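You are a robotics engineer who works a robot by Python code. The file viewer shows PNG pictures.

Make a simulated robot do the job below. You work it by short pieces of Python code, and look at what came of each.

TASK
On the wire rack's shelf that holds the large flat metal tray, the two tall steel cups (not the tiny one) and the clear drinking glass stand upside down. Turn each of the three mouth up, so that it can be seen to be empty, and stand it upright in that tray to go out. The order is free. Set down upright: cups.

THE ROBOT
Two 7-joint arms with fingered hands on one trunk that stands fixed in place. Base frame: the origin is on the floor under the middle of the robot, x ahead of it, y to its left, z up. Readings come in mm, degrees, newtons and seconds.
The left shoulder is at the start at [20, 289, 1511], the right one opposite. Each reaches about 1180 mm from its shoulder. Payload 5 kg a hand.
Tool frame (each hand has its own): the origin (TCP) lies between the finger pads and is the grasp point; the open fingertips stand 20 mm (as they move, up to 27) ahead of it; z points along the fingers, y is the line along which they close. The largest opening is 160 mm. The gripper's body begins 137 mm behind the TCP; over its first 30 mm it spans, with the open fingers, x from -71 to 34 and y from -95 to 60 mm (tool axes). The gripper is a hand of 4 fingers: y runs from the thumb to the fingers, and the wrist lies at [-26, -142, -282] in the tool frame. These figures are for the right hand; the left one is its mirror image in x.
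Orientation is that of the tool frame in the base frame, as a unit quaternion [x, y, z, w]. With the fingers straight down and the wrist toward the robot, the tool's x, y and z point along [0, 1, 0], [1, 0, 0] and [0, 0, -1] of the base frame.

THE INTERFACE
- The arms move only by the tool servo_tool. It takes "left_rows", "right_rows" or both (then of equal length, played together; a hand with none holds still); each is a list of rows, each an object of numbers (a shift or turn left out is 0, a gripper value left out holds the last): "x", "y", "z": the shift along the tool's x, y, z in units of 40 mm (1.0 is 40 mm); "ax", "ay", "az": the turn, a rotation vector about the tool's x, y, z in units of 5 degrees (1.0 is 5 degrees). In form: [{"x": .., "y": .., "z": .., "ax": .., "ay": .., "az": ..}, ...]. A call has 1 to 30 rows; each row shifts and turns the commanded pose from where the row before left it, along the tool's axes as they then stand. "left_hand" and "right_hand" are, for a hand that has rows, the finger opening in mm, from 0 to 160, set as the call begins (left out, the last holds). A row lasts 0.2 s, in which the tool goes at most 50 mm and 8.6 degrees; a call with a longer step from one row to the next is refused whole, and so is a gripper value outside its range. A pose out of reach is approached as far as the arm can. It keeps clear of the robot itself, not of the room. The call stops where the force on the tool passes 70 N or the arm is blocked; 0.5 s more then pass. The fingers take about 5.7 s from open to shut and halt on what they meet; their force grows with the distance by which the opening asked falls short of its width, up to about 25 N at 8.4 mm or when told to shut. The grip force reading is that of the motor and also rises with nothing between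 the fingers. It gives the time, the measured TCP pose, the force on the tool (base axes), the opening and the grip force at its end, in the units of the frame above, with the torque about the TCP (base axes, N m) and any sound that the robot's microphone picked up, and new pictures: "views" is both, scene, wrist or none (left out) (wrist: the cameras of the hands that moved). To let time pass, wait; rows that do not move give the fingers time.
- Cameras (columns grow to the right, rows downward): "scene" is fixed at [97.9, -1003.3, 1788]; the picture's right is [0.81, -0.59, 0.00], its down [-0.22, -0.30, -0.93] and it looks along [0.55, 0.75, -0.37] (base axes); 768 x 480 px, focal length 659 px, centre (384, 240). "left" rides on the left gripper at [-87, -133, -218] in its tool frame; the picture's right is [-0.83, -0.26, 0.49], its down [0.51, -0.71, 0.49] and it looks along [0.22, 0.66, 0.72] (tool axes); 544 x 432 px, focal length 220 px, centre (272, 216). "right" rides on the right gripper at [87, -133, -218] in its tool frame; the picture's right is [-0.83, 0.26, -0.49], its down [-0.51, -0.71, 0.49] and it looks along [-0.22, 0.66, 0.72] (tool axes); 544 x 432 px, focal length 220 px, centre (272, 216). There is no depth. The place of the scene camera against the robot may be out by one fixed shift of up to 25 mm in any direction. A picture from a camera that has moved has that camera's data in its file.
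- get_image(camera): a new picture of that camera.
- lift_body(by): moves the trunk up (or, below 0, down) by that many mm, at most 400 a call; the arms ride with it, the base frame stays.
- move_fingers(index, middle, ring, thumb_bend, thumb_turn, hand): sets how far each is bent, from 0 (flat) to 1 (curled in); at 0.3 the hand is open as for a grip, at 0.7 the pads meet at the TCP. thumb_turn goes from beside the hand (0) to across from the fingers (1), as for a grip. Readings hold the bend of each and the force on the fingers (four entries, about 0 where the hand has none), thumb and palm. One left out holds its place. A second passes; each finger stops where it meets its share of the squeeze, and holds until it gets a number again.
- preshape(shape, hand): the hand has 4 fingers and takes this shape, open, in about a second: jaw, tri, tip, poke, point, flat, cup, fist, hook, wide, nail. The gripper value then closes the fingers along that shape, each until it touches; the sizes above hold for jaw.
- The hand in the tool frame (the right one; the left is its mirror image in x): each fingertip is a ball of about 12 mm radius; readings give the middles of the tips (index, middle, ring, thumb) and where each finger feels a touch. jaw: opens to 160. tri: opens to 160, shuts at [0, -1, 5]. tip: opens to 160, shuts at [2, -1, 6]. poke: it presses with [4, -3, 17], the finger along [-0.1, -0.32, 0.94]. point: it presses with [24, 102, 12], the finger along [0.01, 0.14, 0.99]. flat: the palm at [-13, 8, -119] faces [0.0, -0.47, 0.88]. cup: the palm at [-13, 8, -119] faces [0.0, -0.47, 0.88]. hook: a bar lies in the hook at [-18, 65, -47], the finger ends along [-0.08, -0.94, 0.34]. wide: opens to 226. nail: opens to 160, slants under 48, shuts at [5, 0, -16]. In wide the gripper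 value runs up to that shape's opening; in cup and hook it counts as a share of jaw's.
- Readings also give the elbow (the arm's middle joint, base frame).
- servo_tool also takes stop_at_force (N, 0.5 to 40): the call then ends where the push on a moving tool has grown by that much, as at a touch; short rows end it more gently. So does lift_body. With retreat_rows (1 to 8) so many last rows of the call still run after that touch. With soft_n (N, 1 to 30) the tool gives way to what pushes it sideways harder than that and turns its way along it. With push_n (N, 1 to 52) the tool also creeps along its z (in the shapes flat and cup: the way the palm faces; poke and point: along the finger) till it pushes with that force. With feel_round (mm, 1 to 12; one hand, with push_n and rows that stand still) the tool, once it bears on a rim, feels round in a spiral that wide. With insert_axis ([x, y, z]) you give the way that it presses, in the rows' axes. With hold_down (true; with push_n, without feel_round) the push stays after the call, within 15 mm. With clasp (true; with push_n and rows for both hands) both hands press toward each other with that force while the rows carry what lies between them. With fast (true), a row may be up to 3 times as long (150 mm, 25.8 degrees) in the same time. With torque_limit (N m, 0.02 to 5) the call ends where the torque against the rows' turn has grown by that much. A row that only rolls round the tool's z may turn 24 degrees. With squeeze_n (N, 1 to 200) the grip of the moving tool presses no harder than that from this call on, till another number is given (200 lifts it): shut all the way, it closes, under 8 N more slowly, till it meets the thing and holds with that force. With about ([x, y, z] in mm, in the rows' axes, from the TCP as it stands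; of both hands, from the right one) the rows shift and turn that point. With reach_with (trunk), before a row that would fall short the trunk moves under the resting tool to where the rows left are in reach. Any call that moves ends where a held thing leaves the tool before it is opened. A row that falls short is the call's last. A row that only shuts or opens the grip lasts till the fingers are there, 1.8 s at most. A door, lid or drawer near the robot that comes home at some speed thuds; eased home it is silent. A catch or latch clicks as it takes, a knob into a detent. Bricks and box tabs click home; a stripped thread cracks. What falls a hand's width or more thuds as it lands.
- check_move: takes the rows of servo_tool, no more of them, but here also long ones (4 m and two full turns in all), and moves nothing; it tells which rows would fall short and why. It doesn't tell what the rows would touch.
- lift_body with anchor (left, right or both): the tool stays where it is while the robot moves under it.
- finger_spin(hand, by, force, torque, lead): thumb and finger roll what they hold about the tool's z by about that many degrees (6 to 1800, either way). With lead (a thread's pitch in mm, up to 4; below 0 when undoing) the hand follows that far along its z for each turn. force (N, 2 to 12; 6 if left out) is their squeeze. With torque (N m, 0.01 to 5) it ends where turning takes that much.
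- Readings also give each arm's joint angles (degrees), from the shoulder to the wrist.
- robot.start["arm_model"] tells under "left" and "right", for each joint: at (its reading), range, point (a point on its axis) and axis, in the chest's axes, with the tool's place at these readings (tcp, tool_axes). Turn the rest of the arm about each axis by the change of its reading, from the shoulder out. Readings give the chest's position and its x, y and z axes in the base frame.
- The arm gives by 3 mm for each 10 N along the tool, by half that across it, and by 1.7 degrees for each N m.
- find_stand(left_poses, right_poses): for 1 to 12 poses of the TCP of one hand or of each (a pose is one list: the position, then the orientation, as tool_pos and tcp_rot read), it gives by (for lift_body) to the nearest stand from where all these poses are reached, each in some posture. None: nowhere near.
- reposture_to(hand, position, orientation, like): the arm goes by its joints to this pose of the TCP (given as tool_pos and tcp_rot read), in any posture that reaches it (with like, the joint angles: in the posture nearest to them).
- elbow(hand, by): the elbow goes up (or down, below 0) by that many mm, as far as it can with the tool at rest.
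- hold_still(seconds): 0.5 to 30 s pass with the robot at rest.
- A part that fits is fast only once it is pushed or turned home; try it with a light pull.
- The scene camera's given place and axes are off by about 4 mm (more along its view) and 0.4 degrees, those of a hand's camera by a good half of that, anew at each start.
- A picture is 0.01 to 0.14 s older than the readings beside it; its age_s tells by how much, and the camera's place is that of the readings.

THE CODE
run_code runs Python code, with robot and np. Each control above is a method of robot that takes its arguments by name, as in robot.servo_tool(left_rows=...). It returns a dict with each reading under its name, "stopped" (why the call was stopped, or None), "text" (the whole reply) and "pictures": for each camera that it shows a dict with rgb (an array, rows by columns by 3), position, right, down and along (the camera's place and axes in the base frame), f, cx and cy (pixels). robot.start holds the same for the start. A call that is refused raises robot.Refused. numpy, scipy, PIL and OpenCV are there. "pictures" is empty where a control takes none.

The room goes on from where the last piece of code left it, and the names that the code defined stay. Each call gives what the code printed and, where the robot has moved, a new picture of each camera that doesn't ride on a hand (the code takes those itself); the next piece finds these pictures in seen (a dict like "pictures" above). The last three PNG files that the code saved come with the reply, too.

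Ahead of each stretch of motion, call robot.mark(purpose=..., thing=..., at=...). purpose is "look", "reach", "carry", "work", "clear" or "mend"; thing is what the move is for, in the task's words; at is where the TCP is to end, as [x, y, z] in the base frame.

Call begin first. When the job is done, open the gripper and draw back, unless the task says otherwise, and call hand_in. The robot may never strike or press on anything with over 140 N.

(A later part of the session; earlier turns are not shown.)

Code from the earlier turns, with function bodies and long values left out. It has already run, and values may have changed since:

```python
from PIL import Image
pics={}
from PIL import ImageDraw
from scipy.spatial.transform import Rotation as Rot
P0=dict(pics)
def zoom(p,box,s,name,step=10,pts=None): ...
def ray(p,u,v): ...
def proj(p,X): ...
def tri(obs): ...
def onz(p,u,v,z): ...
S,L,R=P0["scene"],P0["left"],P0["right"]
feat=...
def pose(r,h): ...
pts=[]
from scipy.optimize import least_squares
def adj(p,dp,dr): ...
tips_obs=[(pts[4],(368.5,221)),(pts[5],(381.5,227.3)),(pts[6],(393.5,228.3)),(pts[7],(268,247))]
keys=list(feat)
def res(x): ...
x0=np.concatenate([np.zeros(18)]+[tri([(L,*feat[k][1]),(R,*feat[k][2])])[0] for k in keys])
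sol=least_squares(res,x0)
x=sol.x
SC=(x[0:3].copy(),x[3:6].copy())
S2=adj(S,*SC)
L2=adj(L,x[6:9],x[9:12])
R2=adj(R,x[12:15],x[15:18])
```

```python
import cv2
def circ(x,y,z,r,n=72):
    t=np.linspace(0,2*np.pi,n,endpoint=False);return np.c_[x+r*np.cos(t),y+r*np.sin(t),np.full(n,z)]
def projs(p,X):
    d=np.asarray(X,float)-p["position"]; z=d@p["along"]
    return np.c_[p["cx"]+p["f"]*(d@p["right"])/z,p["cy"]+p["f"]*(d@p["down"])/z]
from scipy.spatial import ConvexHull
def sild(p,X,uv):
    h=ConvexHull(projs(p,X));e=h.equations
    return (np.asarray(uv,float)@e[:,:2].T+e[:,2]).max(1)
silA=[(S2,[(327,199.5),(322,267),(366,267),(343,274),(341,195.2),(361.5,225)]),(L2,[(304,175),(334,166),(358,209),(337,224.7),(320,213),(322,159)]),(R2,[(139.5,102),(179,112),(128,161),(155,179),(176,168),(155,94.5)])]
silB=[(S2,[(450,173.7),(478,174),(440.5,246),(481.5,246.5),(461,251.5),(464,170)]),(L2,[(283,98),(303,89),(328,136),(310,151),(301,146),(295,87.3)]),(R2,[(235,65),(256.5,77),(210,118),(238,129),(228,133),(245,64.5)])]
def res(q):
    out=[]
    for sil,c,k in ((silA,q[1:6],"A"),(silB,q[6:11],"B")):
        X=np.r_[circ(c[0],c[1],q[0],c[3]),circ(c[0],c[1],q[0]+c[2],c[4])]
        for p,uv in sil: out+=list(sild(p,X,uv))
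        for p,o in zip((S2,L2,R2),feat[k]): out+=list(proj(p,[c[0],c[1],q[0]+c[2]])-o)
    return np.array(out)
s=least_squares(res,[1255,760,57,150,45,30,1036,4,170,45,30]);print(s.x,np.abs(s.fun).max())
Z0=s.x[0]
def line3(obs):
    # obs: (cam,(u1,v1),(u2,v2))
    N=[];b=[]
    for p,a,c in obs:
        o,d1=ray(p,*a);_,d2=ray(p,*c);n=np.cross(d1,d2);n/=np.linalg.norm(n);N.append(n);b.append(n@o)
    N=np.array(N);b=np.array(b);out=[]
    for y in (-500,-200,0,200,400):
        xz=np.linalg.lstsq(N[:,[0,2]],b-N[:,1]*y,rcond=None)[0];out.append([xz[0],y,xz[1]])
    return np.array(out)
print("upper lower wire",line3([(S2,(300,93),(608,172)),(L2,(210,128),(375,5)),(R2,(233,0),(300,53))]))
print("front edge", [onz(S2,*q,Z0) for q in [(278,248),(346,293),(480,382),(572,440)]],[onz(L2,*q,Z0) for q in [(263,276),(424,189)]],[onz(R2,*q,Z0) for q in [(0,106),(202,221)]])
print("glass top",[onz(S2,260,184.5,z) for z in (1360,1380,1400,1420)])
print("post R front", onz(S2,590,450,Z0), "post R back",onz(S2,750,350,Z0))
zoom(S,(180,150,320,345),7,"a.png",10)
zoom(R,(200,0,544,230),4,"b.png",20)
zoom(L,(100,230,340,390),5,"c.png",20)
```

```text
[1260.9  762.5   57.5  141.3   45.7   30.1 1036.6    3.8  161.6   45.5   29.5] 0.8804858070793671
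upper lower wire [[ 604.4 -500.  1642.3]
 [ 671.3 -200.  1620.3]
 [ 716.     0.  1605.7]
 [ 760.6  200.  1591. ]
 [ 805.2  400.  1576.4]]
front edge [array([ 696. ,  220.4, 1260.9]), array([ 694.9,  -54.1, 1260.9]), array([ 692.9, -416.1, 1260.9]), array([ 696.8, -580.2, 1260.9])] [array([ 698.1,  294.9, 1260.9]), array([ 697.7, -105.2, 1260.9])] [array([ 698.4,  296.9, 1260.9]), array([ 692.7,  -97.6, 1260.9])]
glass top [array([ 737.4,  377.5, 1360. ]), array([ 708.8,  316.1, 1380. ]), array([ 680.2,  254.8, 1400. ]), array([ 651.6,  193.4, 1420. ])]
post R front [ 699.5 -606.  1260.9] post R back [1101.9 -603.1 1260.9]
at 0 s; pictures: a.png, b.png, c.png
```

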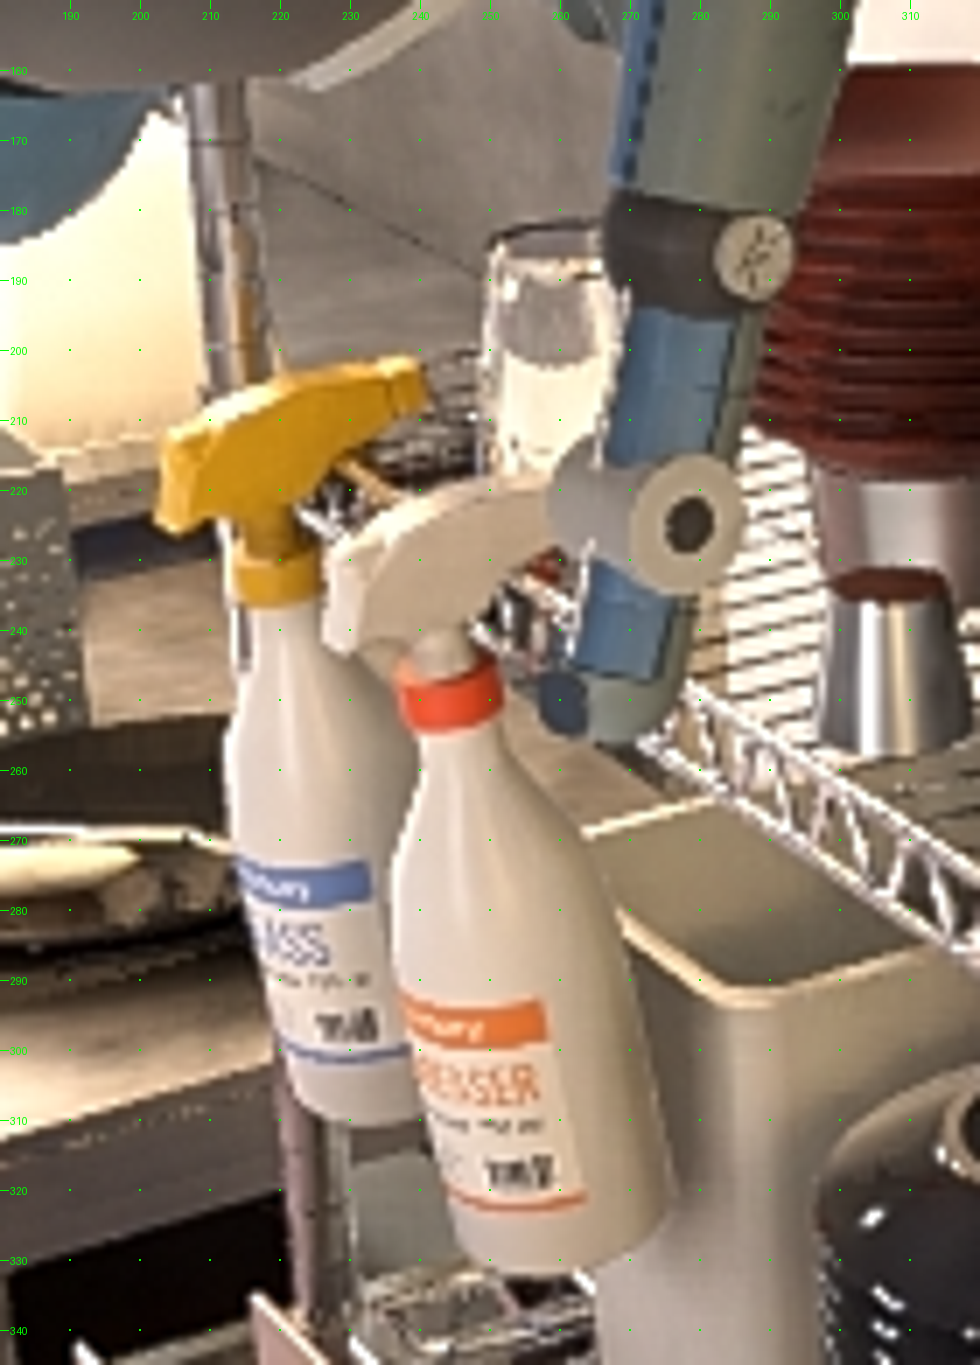

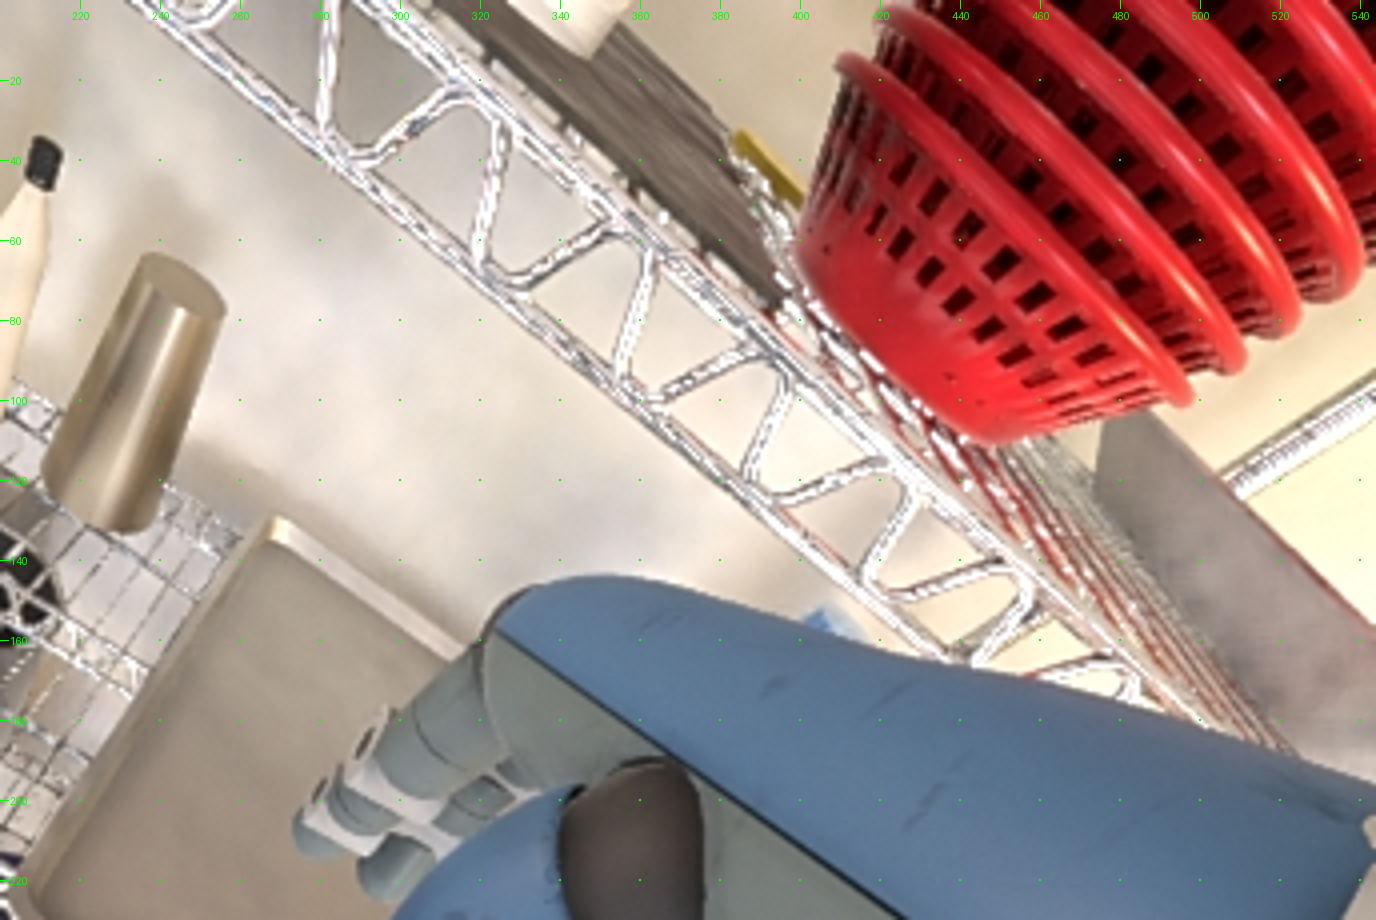

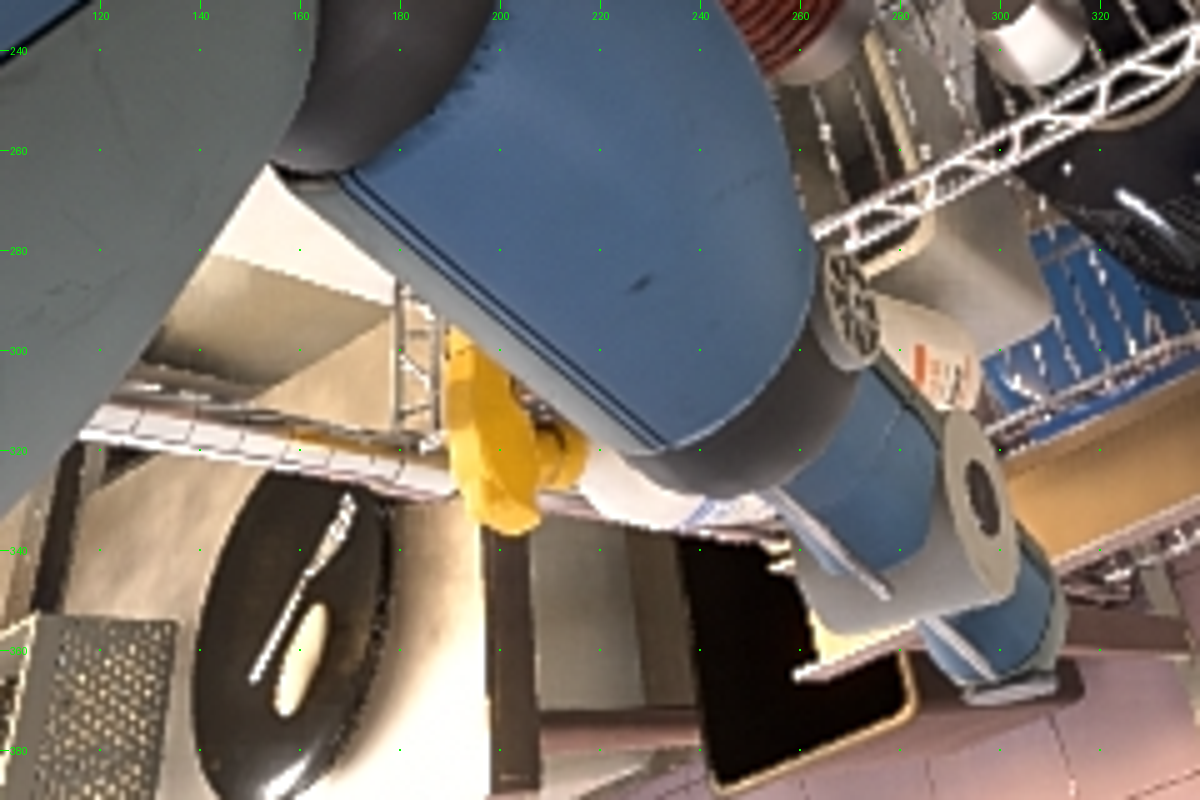

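```python
def onplane(p,u,v,ax,val):
    o,d=ray(p,u,v);return o+d*(val-o[ax])/d[ax]
print("upper wire",[onplane(c,*q,0,696) for c,q in [(S2,(300,93)),(S2,(608,172)),(L2,(210,128)),(L2,(375,5)),(R2,(233,0)),(R2,(436,164))]])
pr,Rr=pose(robot.start,"right")
def tl(X): return Rr.T@(X-pr)
for n,q,xx in [("ringDIP",(401,213),-63),("ringPIP",(398,186),-66),("ringMCP",(368,152),-58),("idxDIP",(370,207),-3),("idxPIP",(362,185),-2),("thIP",(278,225),-15),("thMCP",(280,186),0),("thbase",(290,140),0)]:
    print(n,tl(onplane(S2,*q,1,pr[1]+xx)))
print("thIP +x",tl(onplane(R,247,327,1,pr[1]+15)),"thMCP",tl(tri([(S2,288,186),(R2,273,286)])[0]))
print("idxDIP+",tl(tri([(L2,518,72),(R2,280,197)])[0]),"idxPIP+",tl(tri([(L2,541,40),(R2,291,185.5)])[0]))
print("holder rim",tri([(L2,277.5,160.5),(R2,163,71)]), "spatula tip",tri([(L2,257.5,139),(R2,131,-3)]))
print("holder base",onz(S2,373,249,Z0),onz(S2,397,238,Z0),onz(L2,294,204,Z0))
print("bowl base",onz(R2,80,108,Z0),onz(R2,100,99,Z0),onz(R2,52,95,Z0),onz(L2,263,246,Z0))
print("yellow head",tri([(S2,204,219),(L2,201,335)]),tri([(S2,219,232),(L2,212,321)]))
print("post L",onplane(S2,212,180,0,699),onplane(L2,150,318,0,699))
for z in (1370,1385,1400): print(z,"bowl rim",[onz(R2,*q,z) for q in [(115,30),(95,40),(60,33),(100,10)]],[onz(S2,*q,z) for q in [(315,159.5),(305,176),(340,170)]])
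for c in (S2,):
    for q in [(227,230),(240,222),(258,218),(244,249)]: print("white head",q,onplane(c,*q,1,320),onplane(c,*q,1,350))
print("orange label",tri([(S2,248,296),(L2,284.5,303),(R2,4,163)]))
```

```text
upper wire [array([ 696. ,   89.5, 1612.9]), array([ 696. , -582.7, 1615.1]), array([ 696. ,  146.5, 1614.9]), array([ 696. ,  -53.1, 1612. ]), array([ 696. ,  -28.9, 1610.5]), array([ 696. , -301.6, 1612.6])]
ringDIP [-63.   95.9 -27.8]
ringPIP [-66.   87.4 -71.6]
ringMCP [ -58.    40.6 -127. ]
idxDIP [ -3.   81.8 -23.5]
idxPIP [ -2.   68.  -60.9]
thIP [-15.  -82.  -32.6]
thMCP [  0.  -67.9 -82.7]
thbase [   0.   -48.8 -144.8]
thIP +x [ 15.  -81.2 -21.1] thMCP [ 19.  -52.6 -71. ]
idxDIP+ [ 25.5  85.  -18.9] idxPIP+ [ 29.1  70.9 -57.2]
holder rim (array([ 876. ,  120.9, 1391.6]), [array([0.1, 0.3]), array([ 0.2, -0.3])]) spatula tip (array([ 774.9,  119.1, 1522.6]), [array([0.6, 1.3]), array([ 0.8, -1.6])])
holder base [ 860.9   93.4 1260.9] [ 942.9  115.1 1260.9] [ 847.9  149.4 1260.9]
bowl base [ 789.1  233.5 1260.9] [ 842.2  232.8 1260.9] [ 780.6  281.7 1260.9] [ 776.8  272.7 1260.9]
yellow head (array([ 637.5,  498.7, 1259.7]), [array([-0.4,  0.1]), array([ 0. , -0.3])]) (array([ 673.6,  495.9, 1219. ]), [array([ 0.5, -0.1]), array([0. , 0.6])])
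post L [ 699.   578.6 1329.8] [ 699.   582.5 1342.1]
1370 bowl rim [array([ 933.4,  262.3, 1370. ]), array([ 863.6,  250.1, 1370. ]), array([ 822.5,  279.8, 1370. ]), array([ 964.7,  318.1, 1370. ])] [array([ 940.4,  468.1, 1370. ]), array([ 841.7,  347.6, 1370. ]), array([ 938.3,  343.5, 1370. ])]
1385 bowl rim [array([ 908.9,  243.8, 1385. ]), array([ 842.5,  232.3, 1385. ]), array([ 803.4,  260.5, 1385. ]), array([ 938.7,  296.9, 1385. ])] [array([ 911.5,  418. , 1385. ]), array([ 816.2,  301.6, 1385. ]), array([ 909.4,  297.6, 1385. ])]
1400 bowl rim [array([ 884.4,  225.4, 1400. ]), array([ 821.5,  214.4, 1400. ]), array([ 784.3,  241.2, 1400. ]), array([ 912.6,  275.7, 1400. ])] [array([ 882.6,  367.8, 1400. ]), array([ 790.6,  255.5, 1400. ]), array([ 880.6,  251.7, 1400. ])]
white head (227, 230) [ 623.2  320.  1288.8] [ 635.2  350.  1277. ]
white head (240, 222) [ 655.4  320.  1300.8] [ 668.2  350.  1289.3]
white head (258, 218) [ 699.7  320.  1301.1] [ 713.5  350.  1289.5]
white head (244, 249) [ 659.6  320.  1234.3] [ 672.4  350.  1221.2]
orange label (array([ 667.6,  319.3, 1115.1]), [array([ 3.2, -0.9]), array([0.3, 1.2]), array([-3. ,  0.8])])
at 0 s; pictures: none, as the robot has not moved
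```

```python
AM=robot.start["arm_model"]
st=robot.start
def chest(r): return np.array(r["chest position"],float),np.array(r["chest axes"],float).T
def rod(a,t):
    K=np.array([[0,-a[2],a[1]],[a[2],0,-a[0]],[-a[1],a[0],0]]);return np.eye(3)+np.sin(t)*K+(1-np.cos(t))*K@K
MM={h:{k:np.array(v,float) for k,v in AM[h].items()} for h in AM}
for h in MM: MM[h]["axis"]/=np.linalg.norm(MM[h]["axis"],axis=1)[:,None]
def fk(h,q,ch):
    m=MM[h];Rm=ch[1].copy();t=ch[0].copy();P=[];A=[]
    for i in range(7):
        P.append(Rm@m["point"][i]+t);A.append(Rm@m["axis"][i])
        Ri=rod(m["axis"][i],np.radians(q[i]-m["at"][i]))
        t=t+Rm@(m["point"][i]-Ri@m["point"][i]);Rm=Rm@Ri
    return Rm@m["tcp"]+t,Rm@m["tool_axes"].T,np.array(P),np.array(A)
CH=chest(st)
for h in ("left","right"):
    p,Rm,P,A=fk(h,st[h+"_joint angles"],CH);print(h,p,st[h+"_tool_pos"],P[3],P[5])
def rv(M): return Rot.from_matrix(M).as_rotvec()
def ik(h,q,p,Rt,ch,it=40,qref=None,k=0.0):
    q=np.array(q,float);rg=MM[h]["range"]
    for i in range(it):
        pp,Rm,P,A=fk(h,q,ch)
        e=np.r_[(p-pp)/300,rv(Rt@Rm.T)]
        J=np.r_[np.cross(A,pp-P).T/300,A.T]
        u=(q-rg.mean(1))/(np.ptp(rg,axis=1)/2)
        W=np.diag(np.clip(1.02-np.abs(u)**6,0.02,1))
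        Ji=W@J.T@np.linalg.inv(J@W@J.T+1e-4*np.eye(6))
        dq=Ji@e
        if k and i<it-6:
            g=-(np.radians(q-qref) if qref is not None else u**5)
            dq+=k*(np.eye(7)-np.linalg.pinv(J)@J)@g
        n=np.abs(dq).max()
        if n>0.25:dq*=0.25/n
        q=np.clip(q+np.degrees(dq),rg[:,0],rg[:,1])
        if not k and np.abs(e).max()<1e-4:break
    pp,Rm,P,A=fk(h,q,ch)
    return q,np.linalg.norm(p-pp)+np.degrees(np.linalg.norm(rv(Rt@Rm.T))),P
def side(h,psi,th,up=True):
    # tool z heading psi, pitched down th; up: index side up
    ps,t=np.radians([psi,th]);z=np.array([np.cos(ps)*np.cos(t),np.sin(ps)*np.cos(t),-np.sin(t)])
    u=np.array([np.cos(ps)*np.sin(t),np.sin(ps)*np.sin(t),np.cos(t)])
    x=u*(1 if up else -1)*(1 if h=="right" else -1)
    return np.c_[x,np.cross(z,x),z]
def lin(p0,R0,p1,R1,n,w=None):
    w=rv(R1@R0.T) if w is None else w
    return [(p0+(p1-p0)*s,Rot.from_rotvec(w*s).as_matrix()@R0) for s in np.arange(1,n+1)/n]
def follow(h,q,path,ch,k=0.0):
    out=[]
    for p,Rm in path:
        q,e,P=ik(h,q,p,Rm,ch,it=12,k=k);out.append((q,e,P))
    return out
def torows(p0,R0,path):
    rows=[]
    for p,Rm in path:
        d=R0.T@(p-p0)/40;w=np.degrees(rv(R0.T@Rm))/5
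        rows.append(dict(zip(["x","y","z","ax","ay","az"],map(float,np.r_[d,w]))));p0,R0=p,Rm
    return rows
A_=np.array
pl,Rl=pose(st,"left")
# right: start -> A pick -> flip -> place
RA=side("right",40,0);pA=A_([762,57,1338.]);RP=side("right",-10,0,False);pP=A_([730,-345,1327.])
ax=A_([np.cos(np.radians(15)),np.sin(np.radians(15)),0])
path=lin(pr,Rr,pA,RA,15)+lin(pA,RA,pP,RP,20,-np.pi*ax)
for k in (0,0.2):
  o=follow("right",st["right_joint angles"],path,CH,k)
  for q,e,P in o[4::5]: print(q,round(e,1),P[3],P[5])
print(robot.check_move(right_rows=torows(pr,Rr,path[4::5]))["text"])
print("channel",tri([(S2,337,465),(L2,412,275),(R2,155,275)]))
```

```text
left [ 568.2  169.8 1499.8] [575.3, 168.6, 1494.4] [ 165.   504.4 1877.2] [ 424.3  196.1 1781. ]
right [ 558.1 -200.7 1462.9] [564.9, -201.5, 1458.4] [ 232.2 -598.9 1756.3] [ 414.7 -227.2 1744.3]
[129.6  48.8  63.4 131.6  57.2  59.3 -60.1] 0.0 [ 275.4 -604.7 1701.7] [ 415.9 -222.6 1625.3]
[104.5  39.4  67.8 130.7  13.2  72.7 -13. ] 0.0 [ 378.2 -547.7 1590. ] [ 419.4 -153.6 1469.5]
[ 81.7  19.8  71.9 110.1 -14.9  90.7  16.6] 0.0 [ 446.4 -409.5 1438. ] [ 454.5  -15.1 1311.6]
[ 97.   28.8  52.5 118.5 -21.9  90.2 -11.2] 0.0 [ 425.2 -480.3 1539.1] [ 452.  -136.5 1309.5]
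[113.3  32.6  30.7 123.6 -32.1  85.9 -38.2] 0.0 [ 387.1 -514.8 1636.3] [ 447.9 -251.3 1322.6]
[126.7  28.8   8.6 125.5 -42.3  82.7 -63.7] 0.0 [ 357.1 -500.  1719.1] [ 439.7 -351.1 1341.5]
[131.3  19.6 -10.4 124.8 -48.8  84.  -90.3] 0.0 [ 358.  -445.1 1761.7] [ 427.6 -436.3 1353.5]
[122.4  50.7  71.6 131.6  56.9  63.9 -63.4] 0.0 [ 286.9 -614.1 1667.2] [ 415.9 -222.6 1625.3]
[101.5  40.3  71.1 130.7  13.   73.3 -15.7] 0.0 [ 378.  -552.7 1572.1] [ 419.4 -153.6 1469.5]
[ 79.1  20.6  74.8 110.1 -16.6  89.9  14. ] 0.0 [ 441.6 -414.5 1420.6] [ 454.5  -15.1 1311.6]
[ 86.4  34.3  65.2 118.5 -27.3  85.5 -21.5] 0.0 [ 406.1 -514.7 1472. ] [ 452.  -136.5 1309.5]
[ 94.9  47.7  55.6 123.6 -38.9  73.  -56.4] 0.0 [ 343.  -600.5 1519.2] [ 447.9 -251.3 1322.6]
[107.1  58.7  43.2 125.5 -48.7  57.1 -89.7] 0.0 [ 269.6 -658.4 1561. ] [ 439.7 -351.1 1341.5]
[ 124.    64.8   24.5  124.8  -56.4   44.  -122.8] 0.0 [ 207.  -687.2 1598.5] [ 427.6 -436.3 1353.5]
every row is in reach
right fingertips at the last pose, as now bent (base frame): [[750.0, -256.0, 1318.0], [751.0, -255.0, 1348.0], [746.0, -253.0, 1377.0], [716.0, -437.0, 1329.0]]
channel (array([666.8, -46. , 867.3]), [array([-0.6,  0.6]), array([-0.3, -1.7]), array([-1.4,  0.7])])
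at 0 s; pictures: scene
```

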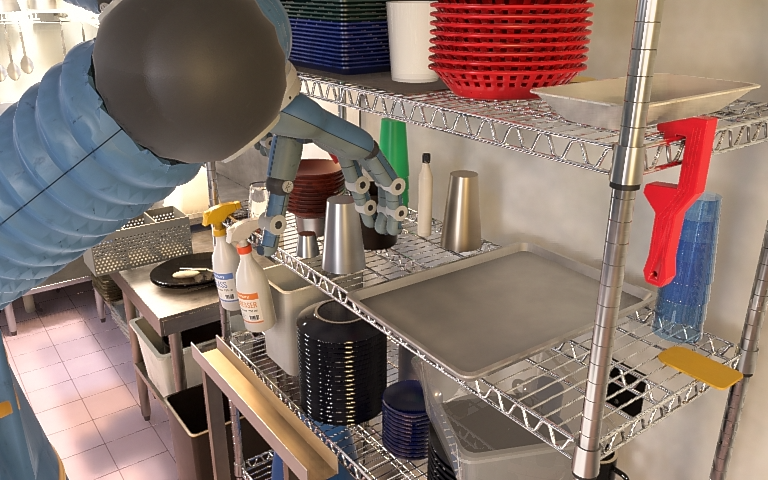

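```python
def caps(a,b,r0,r1,n):
    s=np.linspace(0,1,n)[:,None];return np.c_[A_(a,float)*(1-s)+A_(b,float)*s,r0*(1-s)+r1*s]
def handsph(h,w,ringw=None):
    out=[]
    def fin(mcp,pip,dip,tip,w):
        d=(160-w)/2;zt=9*(1-((w-80)/80)**2)
        pip=A_(pip)+[0,-0.5*d,0.16*d];dip=A_(dip)+[0,-0.8*d,zt+0.02*d];tip=A_(tip)+[0,-d,zt]
        out.extend([caps(mcp,pip,18,16,4),caps(pip,dip,17,16,3),caps(dip,tip,14,12,3)])
    fin((15,30,-120),(13,70,-59),(11,84,-22),(11,92,5),w)
    fin((-17,33,-125),(-19,76,-63),(-19,88,-23),(-19,92,6),w)
    fin((-45,38,-127),(-51,87,-71),(-49,96,-28),(-48,93,0),w if ringw is None else ringw)
    d=(160-w)/2;zt=9*(1-((w-80)/80)**2)
    m=A_([5,-62+0.45*d,-80]);ip=A_([0,-82+0.8*d,-28+zt]);tp=A_([0,-93+d,3+zt])
    out.extend([caps((10,-40,-150),m,29,22,4),caps(m,ip,18,16,3),caps(ip,tp,15,12,3)])
    out.append(caps((5,20,-135),(-10,-50,-190),26,40,4));out.append(caps((-45,25,-135),(-40,-50,-190),26,40,4))
    out.append(caps((-26,-75,-200),(-26,-142,-282),50,75,3))
    out.append(caps((30,-120,-228),(87,-133,-218),25,25,2))
    o=np.vstack(out)
    if h=="left":o[:,0]*=-1
    return o
def W(sp,p,Rm): return np.c_[sp[:,:3]@Rm.T+p,sp[:,3]]
def armsph(P): return np.vstack([caps(P[5],P[3],70,80,6),caps(P[3],P[1],80,85,6)])
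def ssd(a,b): return (np.linalg.norm(a[:,None,:3]-b[None,:,:3],axis=2)-a[:,None,3]-b[None,:,3]).min()
def boxd(s,lo,hi):
    q=np.maximum(A_(lo)-s[:,:3],s[:,:3]-A_(hi));return (np.linalg.norm(np.maximum(q,0),axis=1)+np.minimum(q.max(1),0)-s[:,3]).min()
def cyld(s,x,y,z0,z1,r0,r1):
    r=r0+(r1-r0)*np.clip((s[:,2]-z0)/(z1-z0),0,1)
    q=np.c_[np.hypot(s[:,0]-x,s[:,1]-y)-r,np.maximum(z0-s[:,2],s[:,2]-z1)]
    return (np.linalg.norm(np.maximum(q,0),axis=1)+np.minimum(q.max(1),0)-s[:,3]).min()
BOX={"shelf":((692,-610,1228),(1110,590,1261)),"upper":((692,-610,1608),(1110,590,2000)),"trayF":((658,-422,1261),(668,-98,1285)),"trayL":((658,-116,1261),(1112,-98,1285)),"trayR":((658,-424,1261),(1112,-410,1285)),"trayB":((1100,-424,1261),(1115,-100,1285)),"wall":((1130,-900,0),(1300,900,2200)),
"white":((628,325,1000),(720,385,1298)),"yellow":((630,470,1000),(735,525,1298))}
CYL={"postL":(699,580,0,2000,15,15),"postR":(699,-606,0,2000,15,15),"A":(762.5,57.5,1261,1402,46,30),"B":(1036.6,4,1261,1423,46,30),"tiny":(733,155,1261,1308,27,19),"holder":(885,123,1261,1393,48,58),"bottle":(1006,93,1261,1453,17,17),"bowls":(835,288,1300,1402,85,88),"bowlb":(828,278,1261,1310,52,55)}
SPH={"spat":caps((850,121,1370),(775,119,1523),10,24,8)}
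def room(s,skip=()):
    d={k:boxd(s,*v) for k,v in BOX.items()};d.update({k:cyld(s,*v) for k,v in CYL.items()});d.update({k:ssd(s,v) for k,v in SPH.items()})
    return sorted([(round(v),k) for k,v in d.items() if k not in skip])
def margin(h,q):
    rg=MM[h]["range"];return np.minimum(q-rg[:,0],rg[:,1]-q).min()
Hg=95;G0=A_([750,410,1261+Hg/2]);G1=A_([840,-290,1263+Hg/2])
RLp=side("left",-30,60);pLp=G0+[0,0,Hg/2-24]-12*RLp[:,2]
qLp=follow("left",st["left_joint angles"],lin(pl,Rl,pLp,RLp,12),CH,0.2)[-1];print(qLp[0],qLp[2][[3,5]],room(np.r_[W(handsph("left",100,160),pLp,RLp),armsph(qLp[2])])[:4])
import itertools,time
t0=time.time();res_=[]
sL=handsph("left",60,160);sR=handsph("right",80,160)
for G in ([520,60,1380],):
  for el,hd in ((0,-90),(45,-90),(0,-60),(45,-45),(90,0),(-30,-90)):
    m=A_([np.cos(np.radians(el))*np.cos(np.radians(hd)),np.cos(np.radians(el))*np.sin(np.radians(hd)),np.sin(np.radians(el))])
    def al(a,b):
        c=np.cross(a,b);n=np.linalg.norm(c)
        return rod(c/n,np.arctan2(n,a@b)) if n>1e-6 else (np.eye(3) if a@b>0 else rod(A_([1.,0,0]),np.pi))
    Ls=[];Rs=[]
    for a in range(0,360,30):
        T=rod(m,np.radians(a))@al(A_([0,0,-1.]),m);p=G+T@(pLp-G0);Rm=T@RLp
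        o=follow("left",qLp[0],lin(pLp,RLp,p,Rm,6),CH)
        if max(x[1] for x in o)<3 and margin("left",o[-1][0])>6: Ls.append((a,p,Rm,o[-1],np.degrees(np.linalg.norm(rv(Rm@RLp.T)))))
        for up in (True,False):
            RRp=side("right",25 if up else -25,38,up);pRp=G1+[0,0,Hg/2-24]-12*RRp[:,2]
            T=rod(m,np.radians(a))@al(A_([0,0,1.]),m);p=G+T@(pRp-G1);Rm=T@RRp
            o=follow("right",st["right_joint angles"],lin(pr,Rr,p,Rm,6),CH)
            if max(x[1] for x in o)<3 and margin("right",o[-1][0])>6: Rs.append((a,p,Rm,o[-1],np.degrees(np.linalg.norm(rv(Rm@Rr.T))+np.linalg.norm(rv(Rm@RRp.T))),up))
    for l in Ls:
        for r in Rs:
            a=np.r_[W(sL,l[1],l[2]),armsph(l[3][2])];b=np.r_[W(sR,r[1],r[2]),armsph(r[3][2])]
            res_.append((round(l[4]+r[4]),el,hd,l[0],r[0],r[5],round(ssd(a,b)),room(np.r_[a,b])[0],l[3][0].round(),r[3][0].round()))
print(time.time()-t0)
for x in sorted([x for x in res_ if x[6]>14 and x[7][0]>10],key=lambda x:x[0])[:30]:print(x)
```

```text
[121.1  60.3  60.2 115.   55.9  74.5 -49.8] [[ 241.6  663.  1623.9]
 [ 531.7  371.6 1573.3]] [(17, 'yellow'), (22, 'white'), (24, 'postL'), (29, 'upper')]
1.9957776069641113
(219, 45, -90, 30, 300, False, 24, (106, 'shelf'), array([ 45.,  45.,  82., 121., -93.,  68., 112.]), array([138.,  11.,  71., 118.,  89.,  74., -81.]))
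(226, 45, -90, 30, 330, False, 38, (106, 'shelf'), array([ 45.,  45.,  82., 121., -93.,  68., 112.]), array([137.,  16.,  69., 138.,  54.,  73., -73.]))
(231, 45, -90, 60, 330, False, 24, (68, 'shelf'), array([ 51.,  32.,  75., 103., -98.,  93.,  98.]), array([137.,  16.,  69., 138.,  54.,  73., -73.]))
(262, 45, -45, 150, 330, False, 27, (20, 'white'), array([ 103.,   33.,   23.,  101., -125.,  104.,  -55.]), array([ 130.,   19.,   74.,  111.,   96.,   62., -128.]))
(270, 0, -90, 300, 270, False, 40, (87, 'trayF'), array([111.,  65.,  77., 129., 122.,  50.,   8.]), array([122.,  39.,  70., 120., 102.,  46., -81.]))
(273, 0, -60, 90, 300, False, 27, (17, 'upper'), array([  77.,   52.,   58.,  110., -112.,   82.,   34.]), array([ 111.,   34.,   78.,  100.,  125.,   57., -132.]))
(273, 45, -45, 180, 330, False, 16, (84, 'A'), array([ 120.,   15.,   -3.,  119., -106.,  105.,  -90.]), array([ 130.,   19.,   74.,  111.,   96.,   62., -128.]))
(274, 45, -45, 150, 0, False, 43, (20, 'white'), array([ 103.,   33.,   23.,  101., -125.,  104.,  -55.]), array([ 127.,   35.,   71.,  127.,   72.,   38., -131.]))
(277, 45, -45, 150, 300, False, 16, (20, 'white'), array([ 103.,   33.,   23.,  101., -125.,  104.,  -55.]), array([ 128.,    4.,   72.,   88.,  114.,   84., -126.]))
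(282, 0, -60, 120, 330, False, 27, (19, 'white'), array([  87.,   53.,   57.,  103., -130.,   79.,   29.]), array([ 114.,   47.,   72.,  121.,   96.,   27., -123.]))
(285, 0, -90, 270, 270, False, 23, (59, 'upper'), array([108.,  56.,  79., 111., 146.,  68.,  10.]), array([122.,  39.,  70., 120., 102.,  46., -81.]))
(285, 0, -60, 60, 30, False, 24, (114, 'tiny'), array([ 70.,  50.,  59., 121., -94.,  85.,  37.]), array([ 54.,  56., 105., 130., -84.,  19., -17.]))
(285, 45, -45, 180, 0, False, 27, (101, 'white'), array([ 120.,   15.,   -3.,  119., -106.,  105.,  -90.]), array([ 127.,   35.,   71.,  127.,   72.,   38., -131.]))
(292, 0, -60, 120, 300, False, 43, (17, 'upper'), array([  87.,   53.,   57.,  103., -130.,   79.,   29.]), array([ 111.,   34.,   78.,  100.,  125.,   57., -132.]))
(292, 0, -60, 240, 300, False, 23, (17, 'upper'), array([113.,  64.,  78., 133., 123.,  43.,  53.]), array([ 111.,   34.,   78.,  100.,  125.,   57., -132.]))
(293, 0, -60, 240, 0, False, 16, (92, 'A'), array([113.,  64.,  78., 133., 123.,  43.,  53.]), array([ 91.,  57.,  84., 133.,  15.,  17., -76.]))
(293, -30, -90, 300, 270, False, 40, (65, 'trayF'), array([120.,  45.,  82., 123., 116.,  76.,  28.]), array([106.,  53.,  68., 125., 100.,  15., -92.]))
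(302, 0, -60, 210, 330, False, 16, (72, 'A'), array([102.,  64.,  81., 119., 155.,  50.,  39.]), array([ 114.,   47.,   72.,  121.,   96.,   27., -123.]))
(309, 45, -45, 150, 30, False, 27, (20, 'white'), array([ 103.,   33.,   23.,  101., -125.,  104.,  -55.]), array([ 119.,   48.,   65.,  130.,   43.,    8., -135.]))
(310, 45, -45, 150, 0, True, 27, (20, 'white'), array([ 103.,   33.,   23.,  101., -125.,  104.,  -55.]), array([135.,  24.,  69., 126.,  97.,  62.,  13.]))
(311, 45, -45, 150, 30, True, 15, (20, 'white'), array([ 103.,   33.,   23.,  101., -125.,  104.,  -55.]), array([121.,  43.,  68., 138.,  63.,  46.,   5.]))
(313, 0, -60, 210, 0, False, 27, (92, 'A'), array([102.,  64.,  81., 119., 155.,  50.,  39.]), array([ 91.,  57.,  84., 133.,  15.,  17., -76.]))
(315, -30, -90, 270, 270, False, 23, (52, 'upper'), array([116.,  38.,  81., 105., 136.,  86.,  35.]), array([106.,  53.,  68., 125., 100.,  15., -92.]))
(317, 45, -90, 30, 330, True, 25, (106, 'shelf'), array([ 45.,  45.,  82., 121., -93.,  68., 112.]), array([135.,   8.,  74., 128.,  92.,  78.,  65.]))
(319, -30, -90, 300, 240, False, 38, (45, 'trayF'), array([120.,  45.,  82., 123., 116.,  76.,  28.]), array([  93.,   45.,   81.,  102.,  146.,   48., -124.]))
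(320, 0, -60, 240, 30, False, 27, (129, 'A'), array([113.,  64.,  78., 133., 123.,  43.,  53.]), array([ 54.,  56., 105., 130., -84.,  19., -17.]))
(320, 45, -45, 180, 30, False, 43, (101, 'white'), array([ 120.,   15.,   -3.,  119., -106.,  105.,  -90.]), array([ 119.,   48.,   65.,  130.,   43.,    8., -135.]))
(322, 45, -90, 60, 330, True, 42, (68, 'shelf'), array([ 51.,  32.,  75., 103., -98.,  93.,  98.]), array([135.,   8.,  74., 128.,  92.,  78.,  65.]))
(322, 45, -45, 180, 0, True, 36, (101, 'white'), array([ 120.,   15.,   -3.,  119., -106.,  105.,  -90.]), array([135.,  24.,  69., 126.,  97.,  62.,  13.]))
(322, 45, -45, 180, 30, True, 27, (101, 'white'), array([ 120.,   15.,   -3.,  119., -106.,  105.,  -90.]), array([121.,  43.,  68., 138.,  63.,  46.,   5.]))
at 0 s; pictures: none, as the robot has not moved
```

```python
from scipy.interpolate import PchipInterpolator, CubicSpline
from scipy.ndimage import gaussian_filter1d
cur=dict(robot.start)
def upd(r):
    cur.update({k:v for k,v in r.items() if k!="pictures"});return r
def dense(keys,blend=0.0,vp=40.,vr=7.):
    # keys: list of (p,R); piecewise straight, corners rounded (blend in rows)
    P=[keys[0][0]];Q=[Rot.from_matrix(keys[0][1]).as_quat()]
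    for (p0,R0),(p1,R1) in zip(keys[:-1],keys[1:]):
        n=max(2,int(20*max(np.linalg.norm(p1-p0)/vp,np.degrees(np.linalg.norm(rv(R1@R0.T)))/vr)))
        for p,Rm in lin(p0,R0,p1,R1,n):
            q=Rot.from_matrix(Rm).as_quat();P.append(p);Q.append(q if q@Q[-1]>0 else -q)
    X=np.c_[A_(P),A_(Q)]
    if blend>0:
        k=int(20*blend*3)+1;X=np.r_[np.repeat(X[:1],k,0),X,np.repeat(X[-1:],k,0)];X=gaussian_filter1d(X,20*blend,axis=0,mode="nearest",truncate=3)
    X[:,3:]/=np.linalg.norm(X[:,3:],axis=1)[:,None]
    return X
def timed(X,vp=40.,vr=7.,n=None,ease=(3,3)):
    ds=np.maximum(np.linalg.norm(np.diff(X[:,:3],axis=0),axis=1)/vp,np.degrees(2*np.linalg.norm(np.diff(X[:,3:],axis=0),axis=1))/vr)+1e-9
    s=np.r_[0,np.cumsum(ds)]
    def prof(n):
        i=np.arange(n);return np.minimum(1,np.minimum((i+1)/(ease[0]+1),(n-i)/(ease[1]+1)))
    if n is None:
        n=1
        while prof(n).sum()<s[-1]: n+=1
    t=np.cumsum(prof(n));t*=s[-1]/t[-1]
    Y=np.c_[[np.interp(t,s,X[:,k]) for k in range(7)]].T
    return [(y[:3],Rot.from_quat(y[3:]).as_matrix()) for y in Y]
def plan(h,keys,blend=0.5,vp=40.,vr=7.,n=None,ease=(3,3),start=None):
    return timed(dense([start or pose(cur,h)]+[(A_(p,float),Rm) for p,Rm in keys],blend,vp,vr),vp,vr,n,ease)
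def audit(h,path,w,ringw=None,skip=(),held=None,every=3,q0=None,ch=None):
    o=follow(h,cur[h+"_joint angles"] if q0 is None else q0,path,ch or chest(cur),0.0);sp=handsph(h,w,ringw)
    for i,((p,Rm),(q,e,P)) in enumerate(zip(path,o)):
        if i%every==0 or i==len(path)-1:
            print(i,p.round(),q.round().astype(int),round(e),"el",P[3].round().astype(int),room(np.r_[W(sp,p,Rm),armsph(P)],skip)[:3], room(W(held,p,Rm),skip)[:2] if held is not None else "")
def show(r,hs=("left","right")):
    print("stopped",r["stopped"],"t",r["time"],[l for l in r["text"].split("\n") if "sound" in l.lower() or "heard" in l.lower()])
    for h in hs:
        print(h,{k[len(h)+1:]:v for k,v in r.items() if k.startswith(h+"_")})
def run(h,path,**kw):
    rows=torows(*pose(cur,h),path)
    for i in range(0,len(rows),30):
        r=upd(robot.servo_tool(**{h+"_rows":rows[i:i+30]},**kw))
        if r["stopped"]:break
    show(r,(h,));return r
def snap(*cs,s=2):
    for c in cs:
        p=robot.get_image(camera=c)["pictures"][c]
        if c=="scene":p=adj(p,*SC)
        pics[c]=p
        if s:
            im=Image.fromarray(p["rgb"]);im.resize((im.width*s,im.height*s),Image.LANCZOS).save(c+".png")
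RLp=side("left",-28,55)
pre=A_([750,410,1337.])-12*RLp[:,2]+[-85,5,70]
path=plan("left",[(pre,RLp)]);audit("left",path,120,160,every=2)
print(robot.check_move(left_rows=torows(*pose(cur,"left"),path))["text"])
```

```text
0 [ 577.  174. 1493.] [ 162   32   42  119  105   53 -109] 0 el [ 169  504 1876] [(36, 'upper'), (98, 'spat'), (116, 'bowls')] 
2 [ 587.  203. 1484.] [ 163   34   38  122  100   52 -100] 0 el [ 157  521 1870] [(42, 'upper'), (100, 'bowls'), (108, 'spat')] 
4 [ 602.  248. 1470.] [165  37  32 125  92  51 -85] 0 el [ 143  546 1857] [(53, 'upper'), (86, 'bowls'), (142, 'spat')] 
6 [ 617.  293. 1456.] [166  41  27 128  83  52 -70] 0 el [ 135  570 1842] [(58, 'upper'), (70, 'bowls'), (134, 'white')] 
8 [ 632.  339. 1442.] [166  44  23 129  75  54 -56] 0 el [ 131  591 1824] [(66, 'upper'), (74, 'bowls'), (108, 'postL')] 
10 [ 648.  384. 1427.] [165  47  19 129  69  56 -43] 0 el [ 131  609 1806] [(63, 'postL'), (79, 'upper'), (97, 'yellow')] 
12 [ 657.  413. 1419.] [165  49  18 129  66  58 -35] 0 el [ 133  618 1794] [(40, 'postL'), (82, 'yellow'), (89, 'upper')] 
13 [ 659.  418. 1417.] [164  49  17 129  65  58 -34] 0 el [ 134  620 1792] [(36, 'postL'), (79, 'yellow'), (91, 'upper')] 
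every row is in reach
left fingertips at the last pose, as now bent (base frame): [[712.0, 494.0, 1422.0], [691.0, 506.0, 1404.0], [667.0, 520.0, 1392.0], [616.0, 336.0, 1417.0]]
at 0 s; pictures: scene
```

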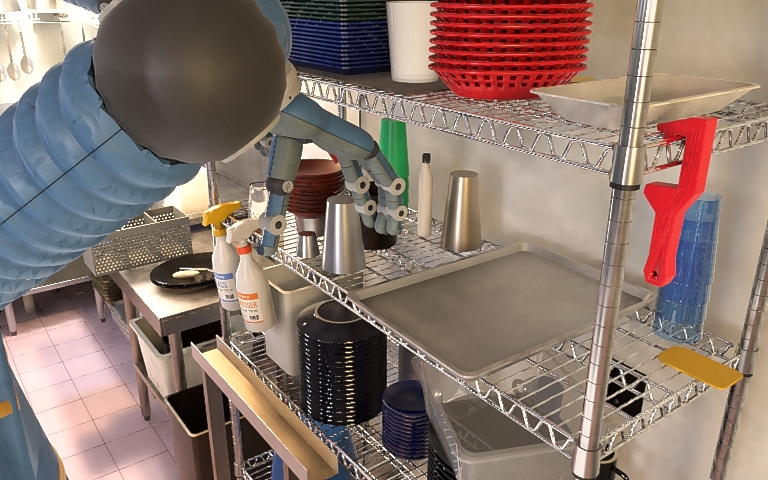

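```python
pre=A_([655,402,1417.])
robot.mark(purpose="reach",thing="clear drinking glass",at=[744,413,1345])
r=upd(robot.preshape(shape="tri",hand="left"));show(r,("left",))
r=run("left",plan("left",[(pre,RLp)]),left_hand=110)
snap("left","right")
```

```text
stopped None t 0.9 []
left {'tool_pos': [575.2, 169.0, 1494.3], 'tcp_rot': [0.707, 0.708, 0.0, -0.001], 'wrist_force': [0.7, -1.0, 0.8], 'torque': [-0.05, 0.0, 0.01], 'width': 157.8, 'finger_force': 0.1, 'shape': 'tri', 'bend': [0.31, 0.3, 0.94, 0.3, 0.97], 'finger forces': [0.1, 0.1, 0.1, 0.1, 0.0, 0.0], 'fingertips': [[-14.8, 91.2, 5.6], [14.7, 92.8, 5.8], [44.6, -10.9, -84.1], [-0.6, -92.6, 2.4]], 'joint angles': [162.2, 31.7, 42.8, 119.4, 106.4, 54.2, -110.1], 'elbow': [162.2, 503.0, 1876.7]}
stopped None t 5.0 []
left {'tool_pos': [655.7, 402.3, 1419.3], 'tcp_rot': [0.229, 0.925, -0.074, 0.294], 'wrist_force': [-0.7, -0.4, -0.2], 'torque': [-0.01, 0.01, 0.0], 'width': 110.7, 'finger_force': 0.0, 'shape': 'tri', 'bend': [0.42, 0.43, 0.95, 0.42, 0.99], 'finger forces': [0.0, 0.0, 0.0, 0.0, 0.0, 0.0], 'fingertips': [[-15.7, 66.9, 7.3], [16.2, 66.5, 6.4], [45.5, -11.2, -87.1], [0.4, -69.2, 5.0]], 'joint angles': [153.6, 60.5, 36.1, 130.7, 63.0, 73.2, -38.4], 'elbow': [150.5, 667.6, 1709.9]}
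at 5 s; pictures: scene, left.png, right.png
```

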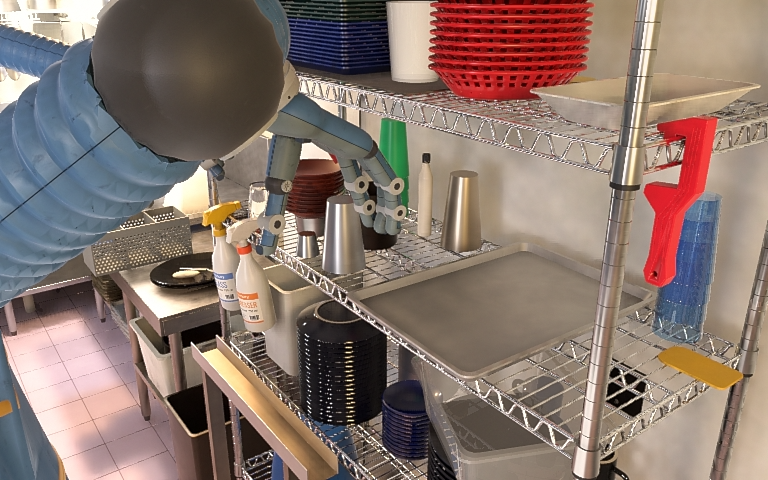

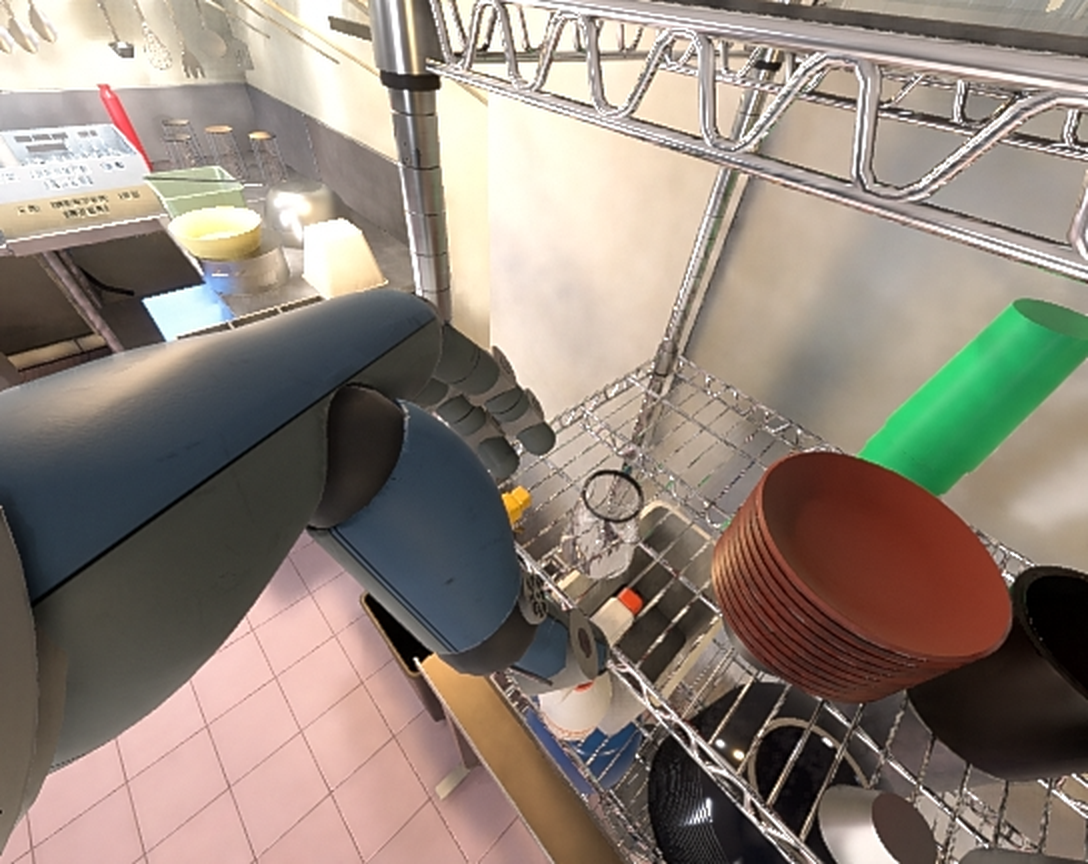

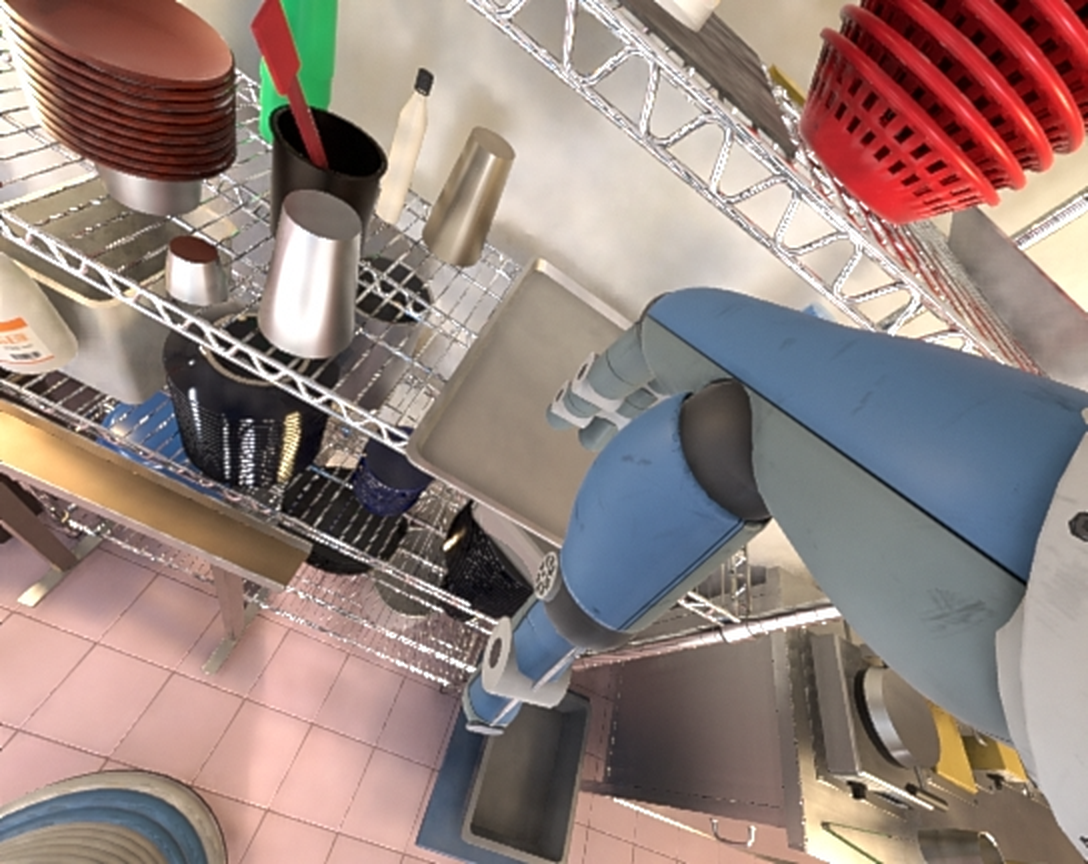

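```python
def avg(c,n=6):
    ps=[robot.get_image(camera=c)["pictures"][c] for i in range(n)]
    p=dict(ps[-1]);p["rgb"]=np.mean([q["rgb"] for q in ps],0).astype(np.uint8)
    return adj(p,*SC) if c=="scene" else p
L1=pics["left"];R1=pics["right"]
zoom(L1,(262,222,342,312),12,"a.png",5)
zoom(S,(238,172,288,242),14,"b.png",5)
print(tri([(L1,306.5,247.7),(S2,260,184.5)]))
print(cur["chest position"],cur["right_tool_pos"],cur["time"])
print(proj(L1,[733,155,1308]),[onz(L1,*q,Z0) for q in [(305,325),(350,372),(405,431)]])
```

```text
(array([ 755.5,  414.3, 1348.4]), [array([-0.4,  0.3]), array([ 0.3, -0.2])])
[7.8, 2.1, 1509.6] [564.7, -199.2, 1459.1] 5.0
[447.9 413.2] [array([ 695.4,  341.8, 1260.9]), array([ 696.5,  253.3, 1260.9]), array([ 696.1,  167.8, 1260.9])]
at 5 s; pictures: a.png, b.png
```

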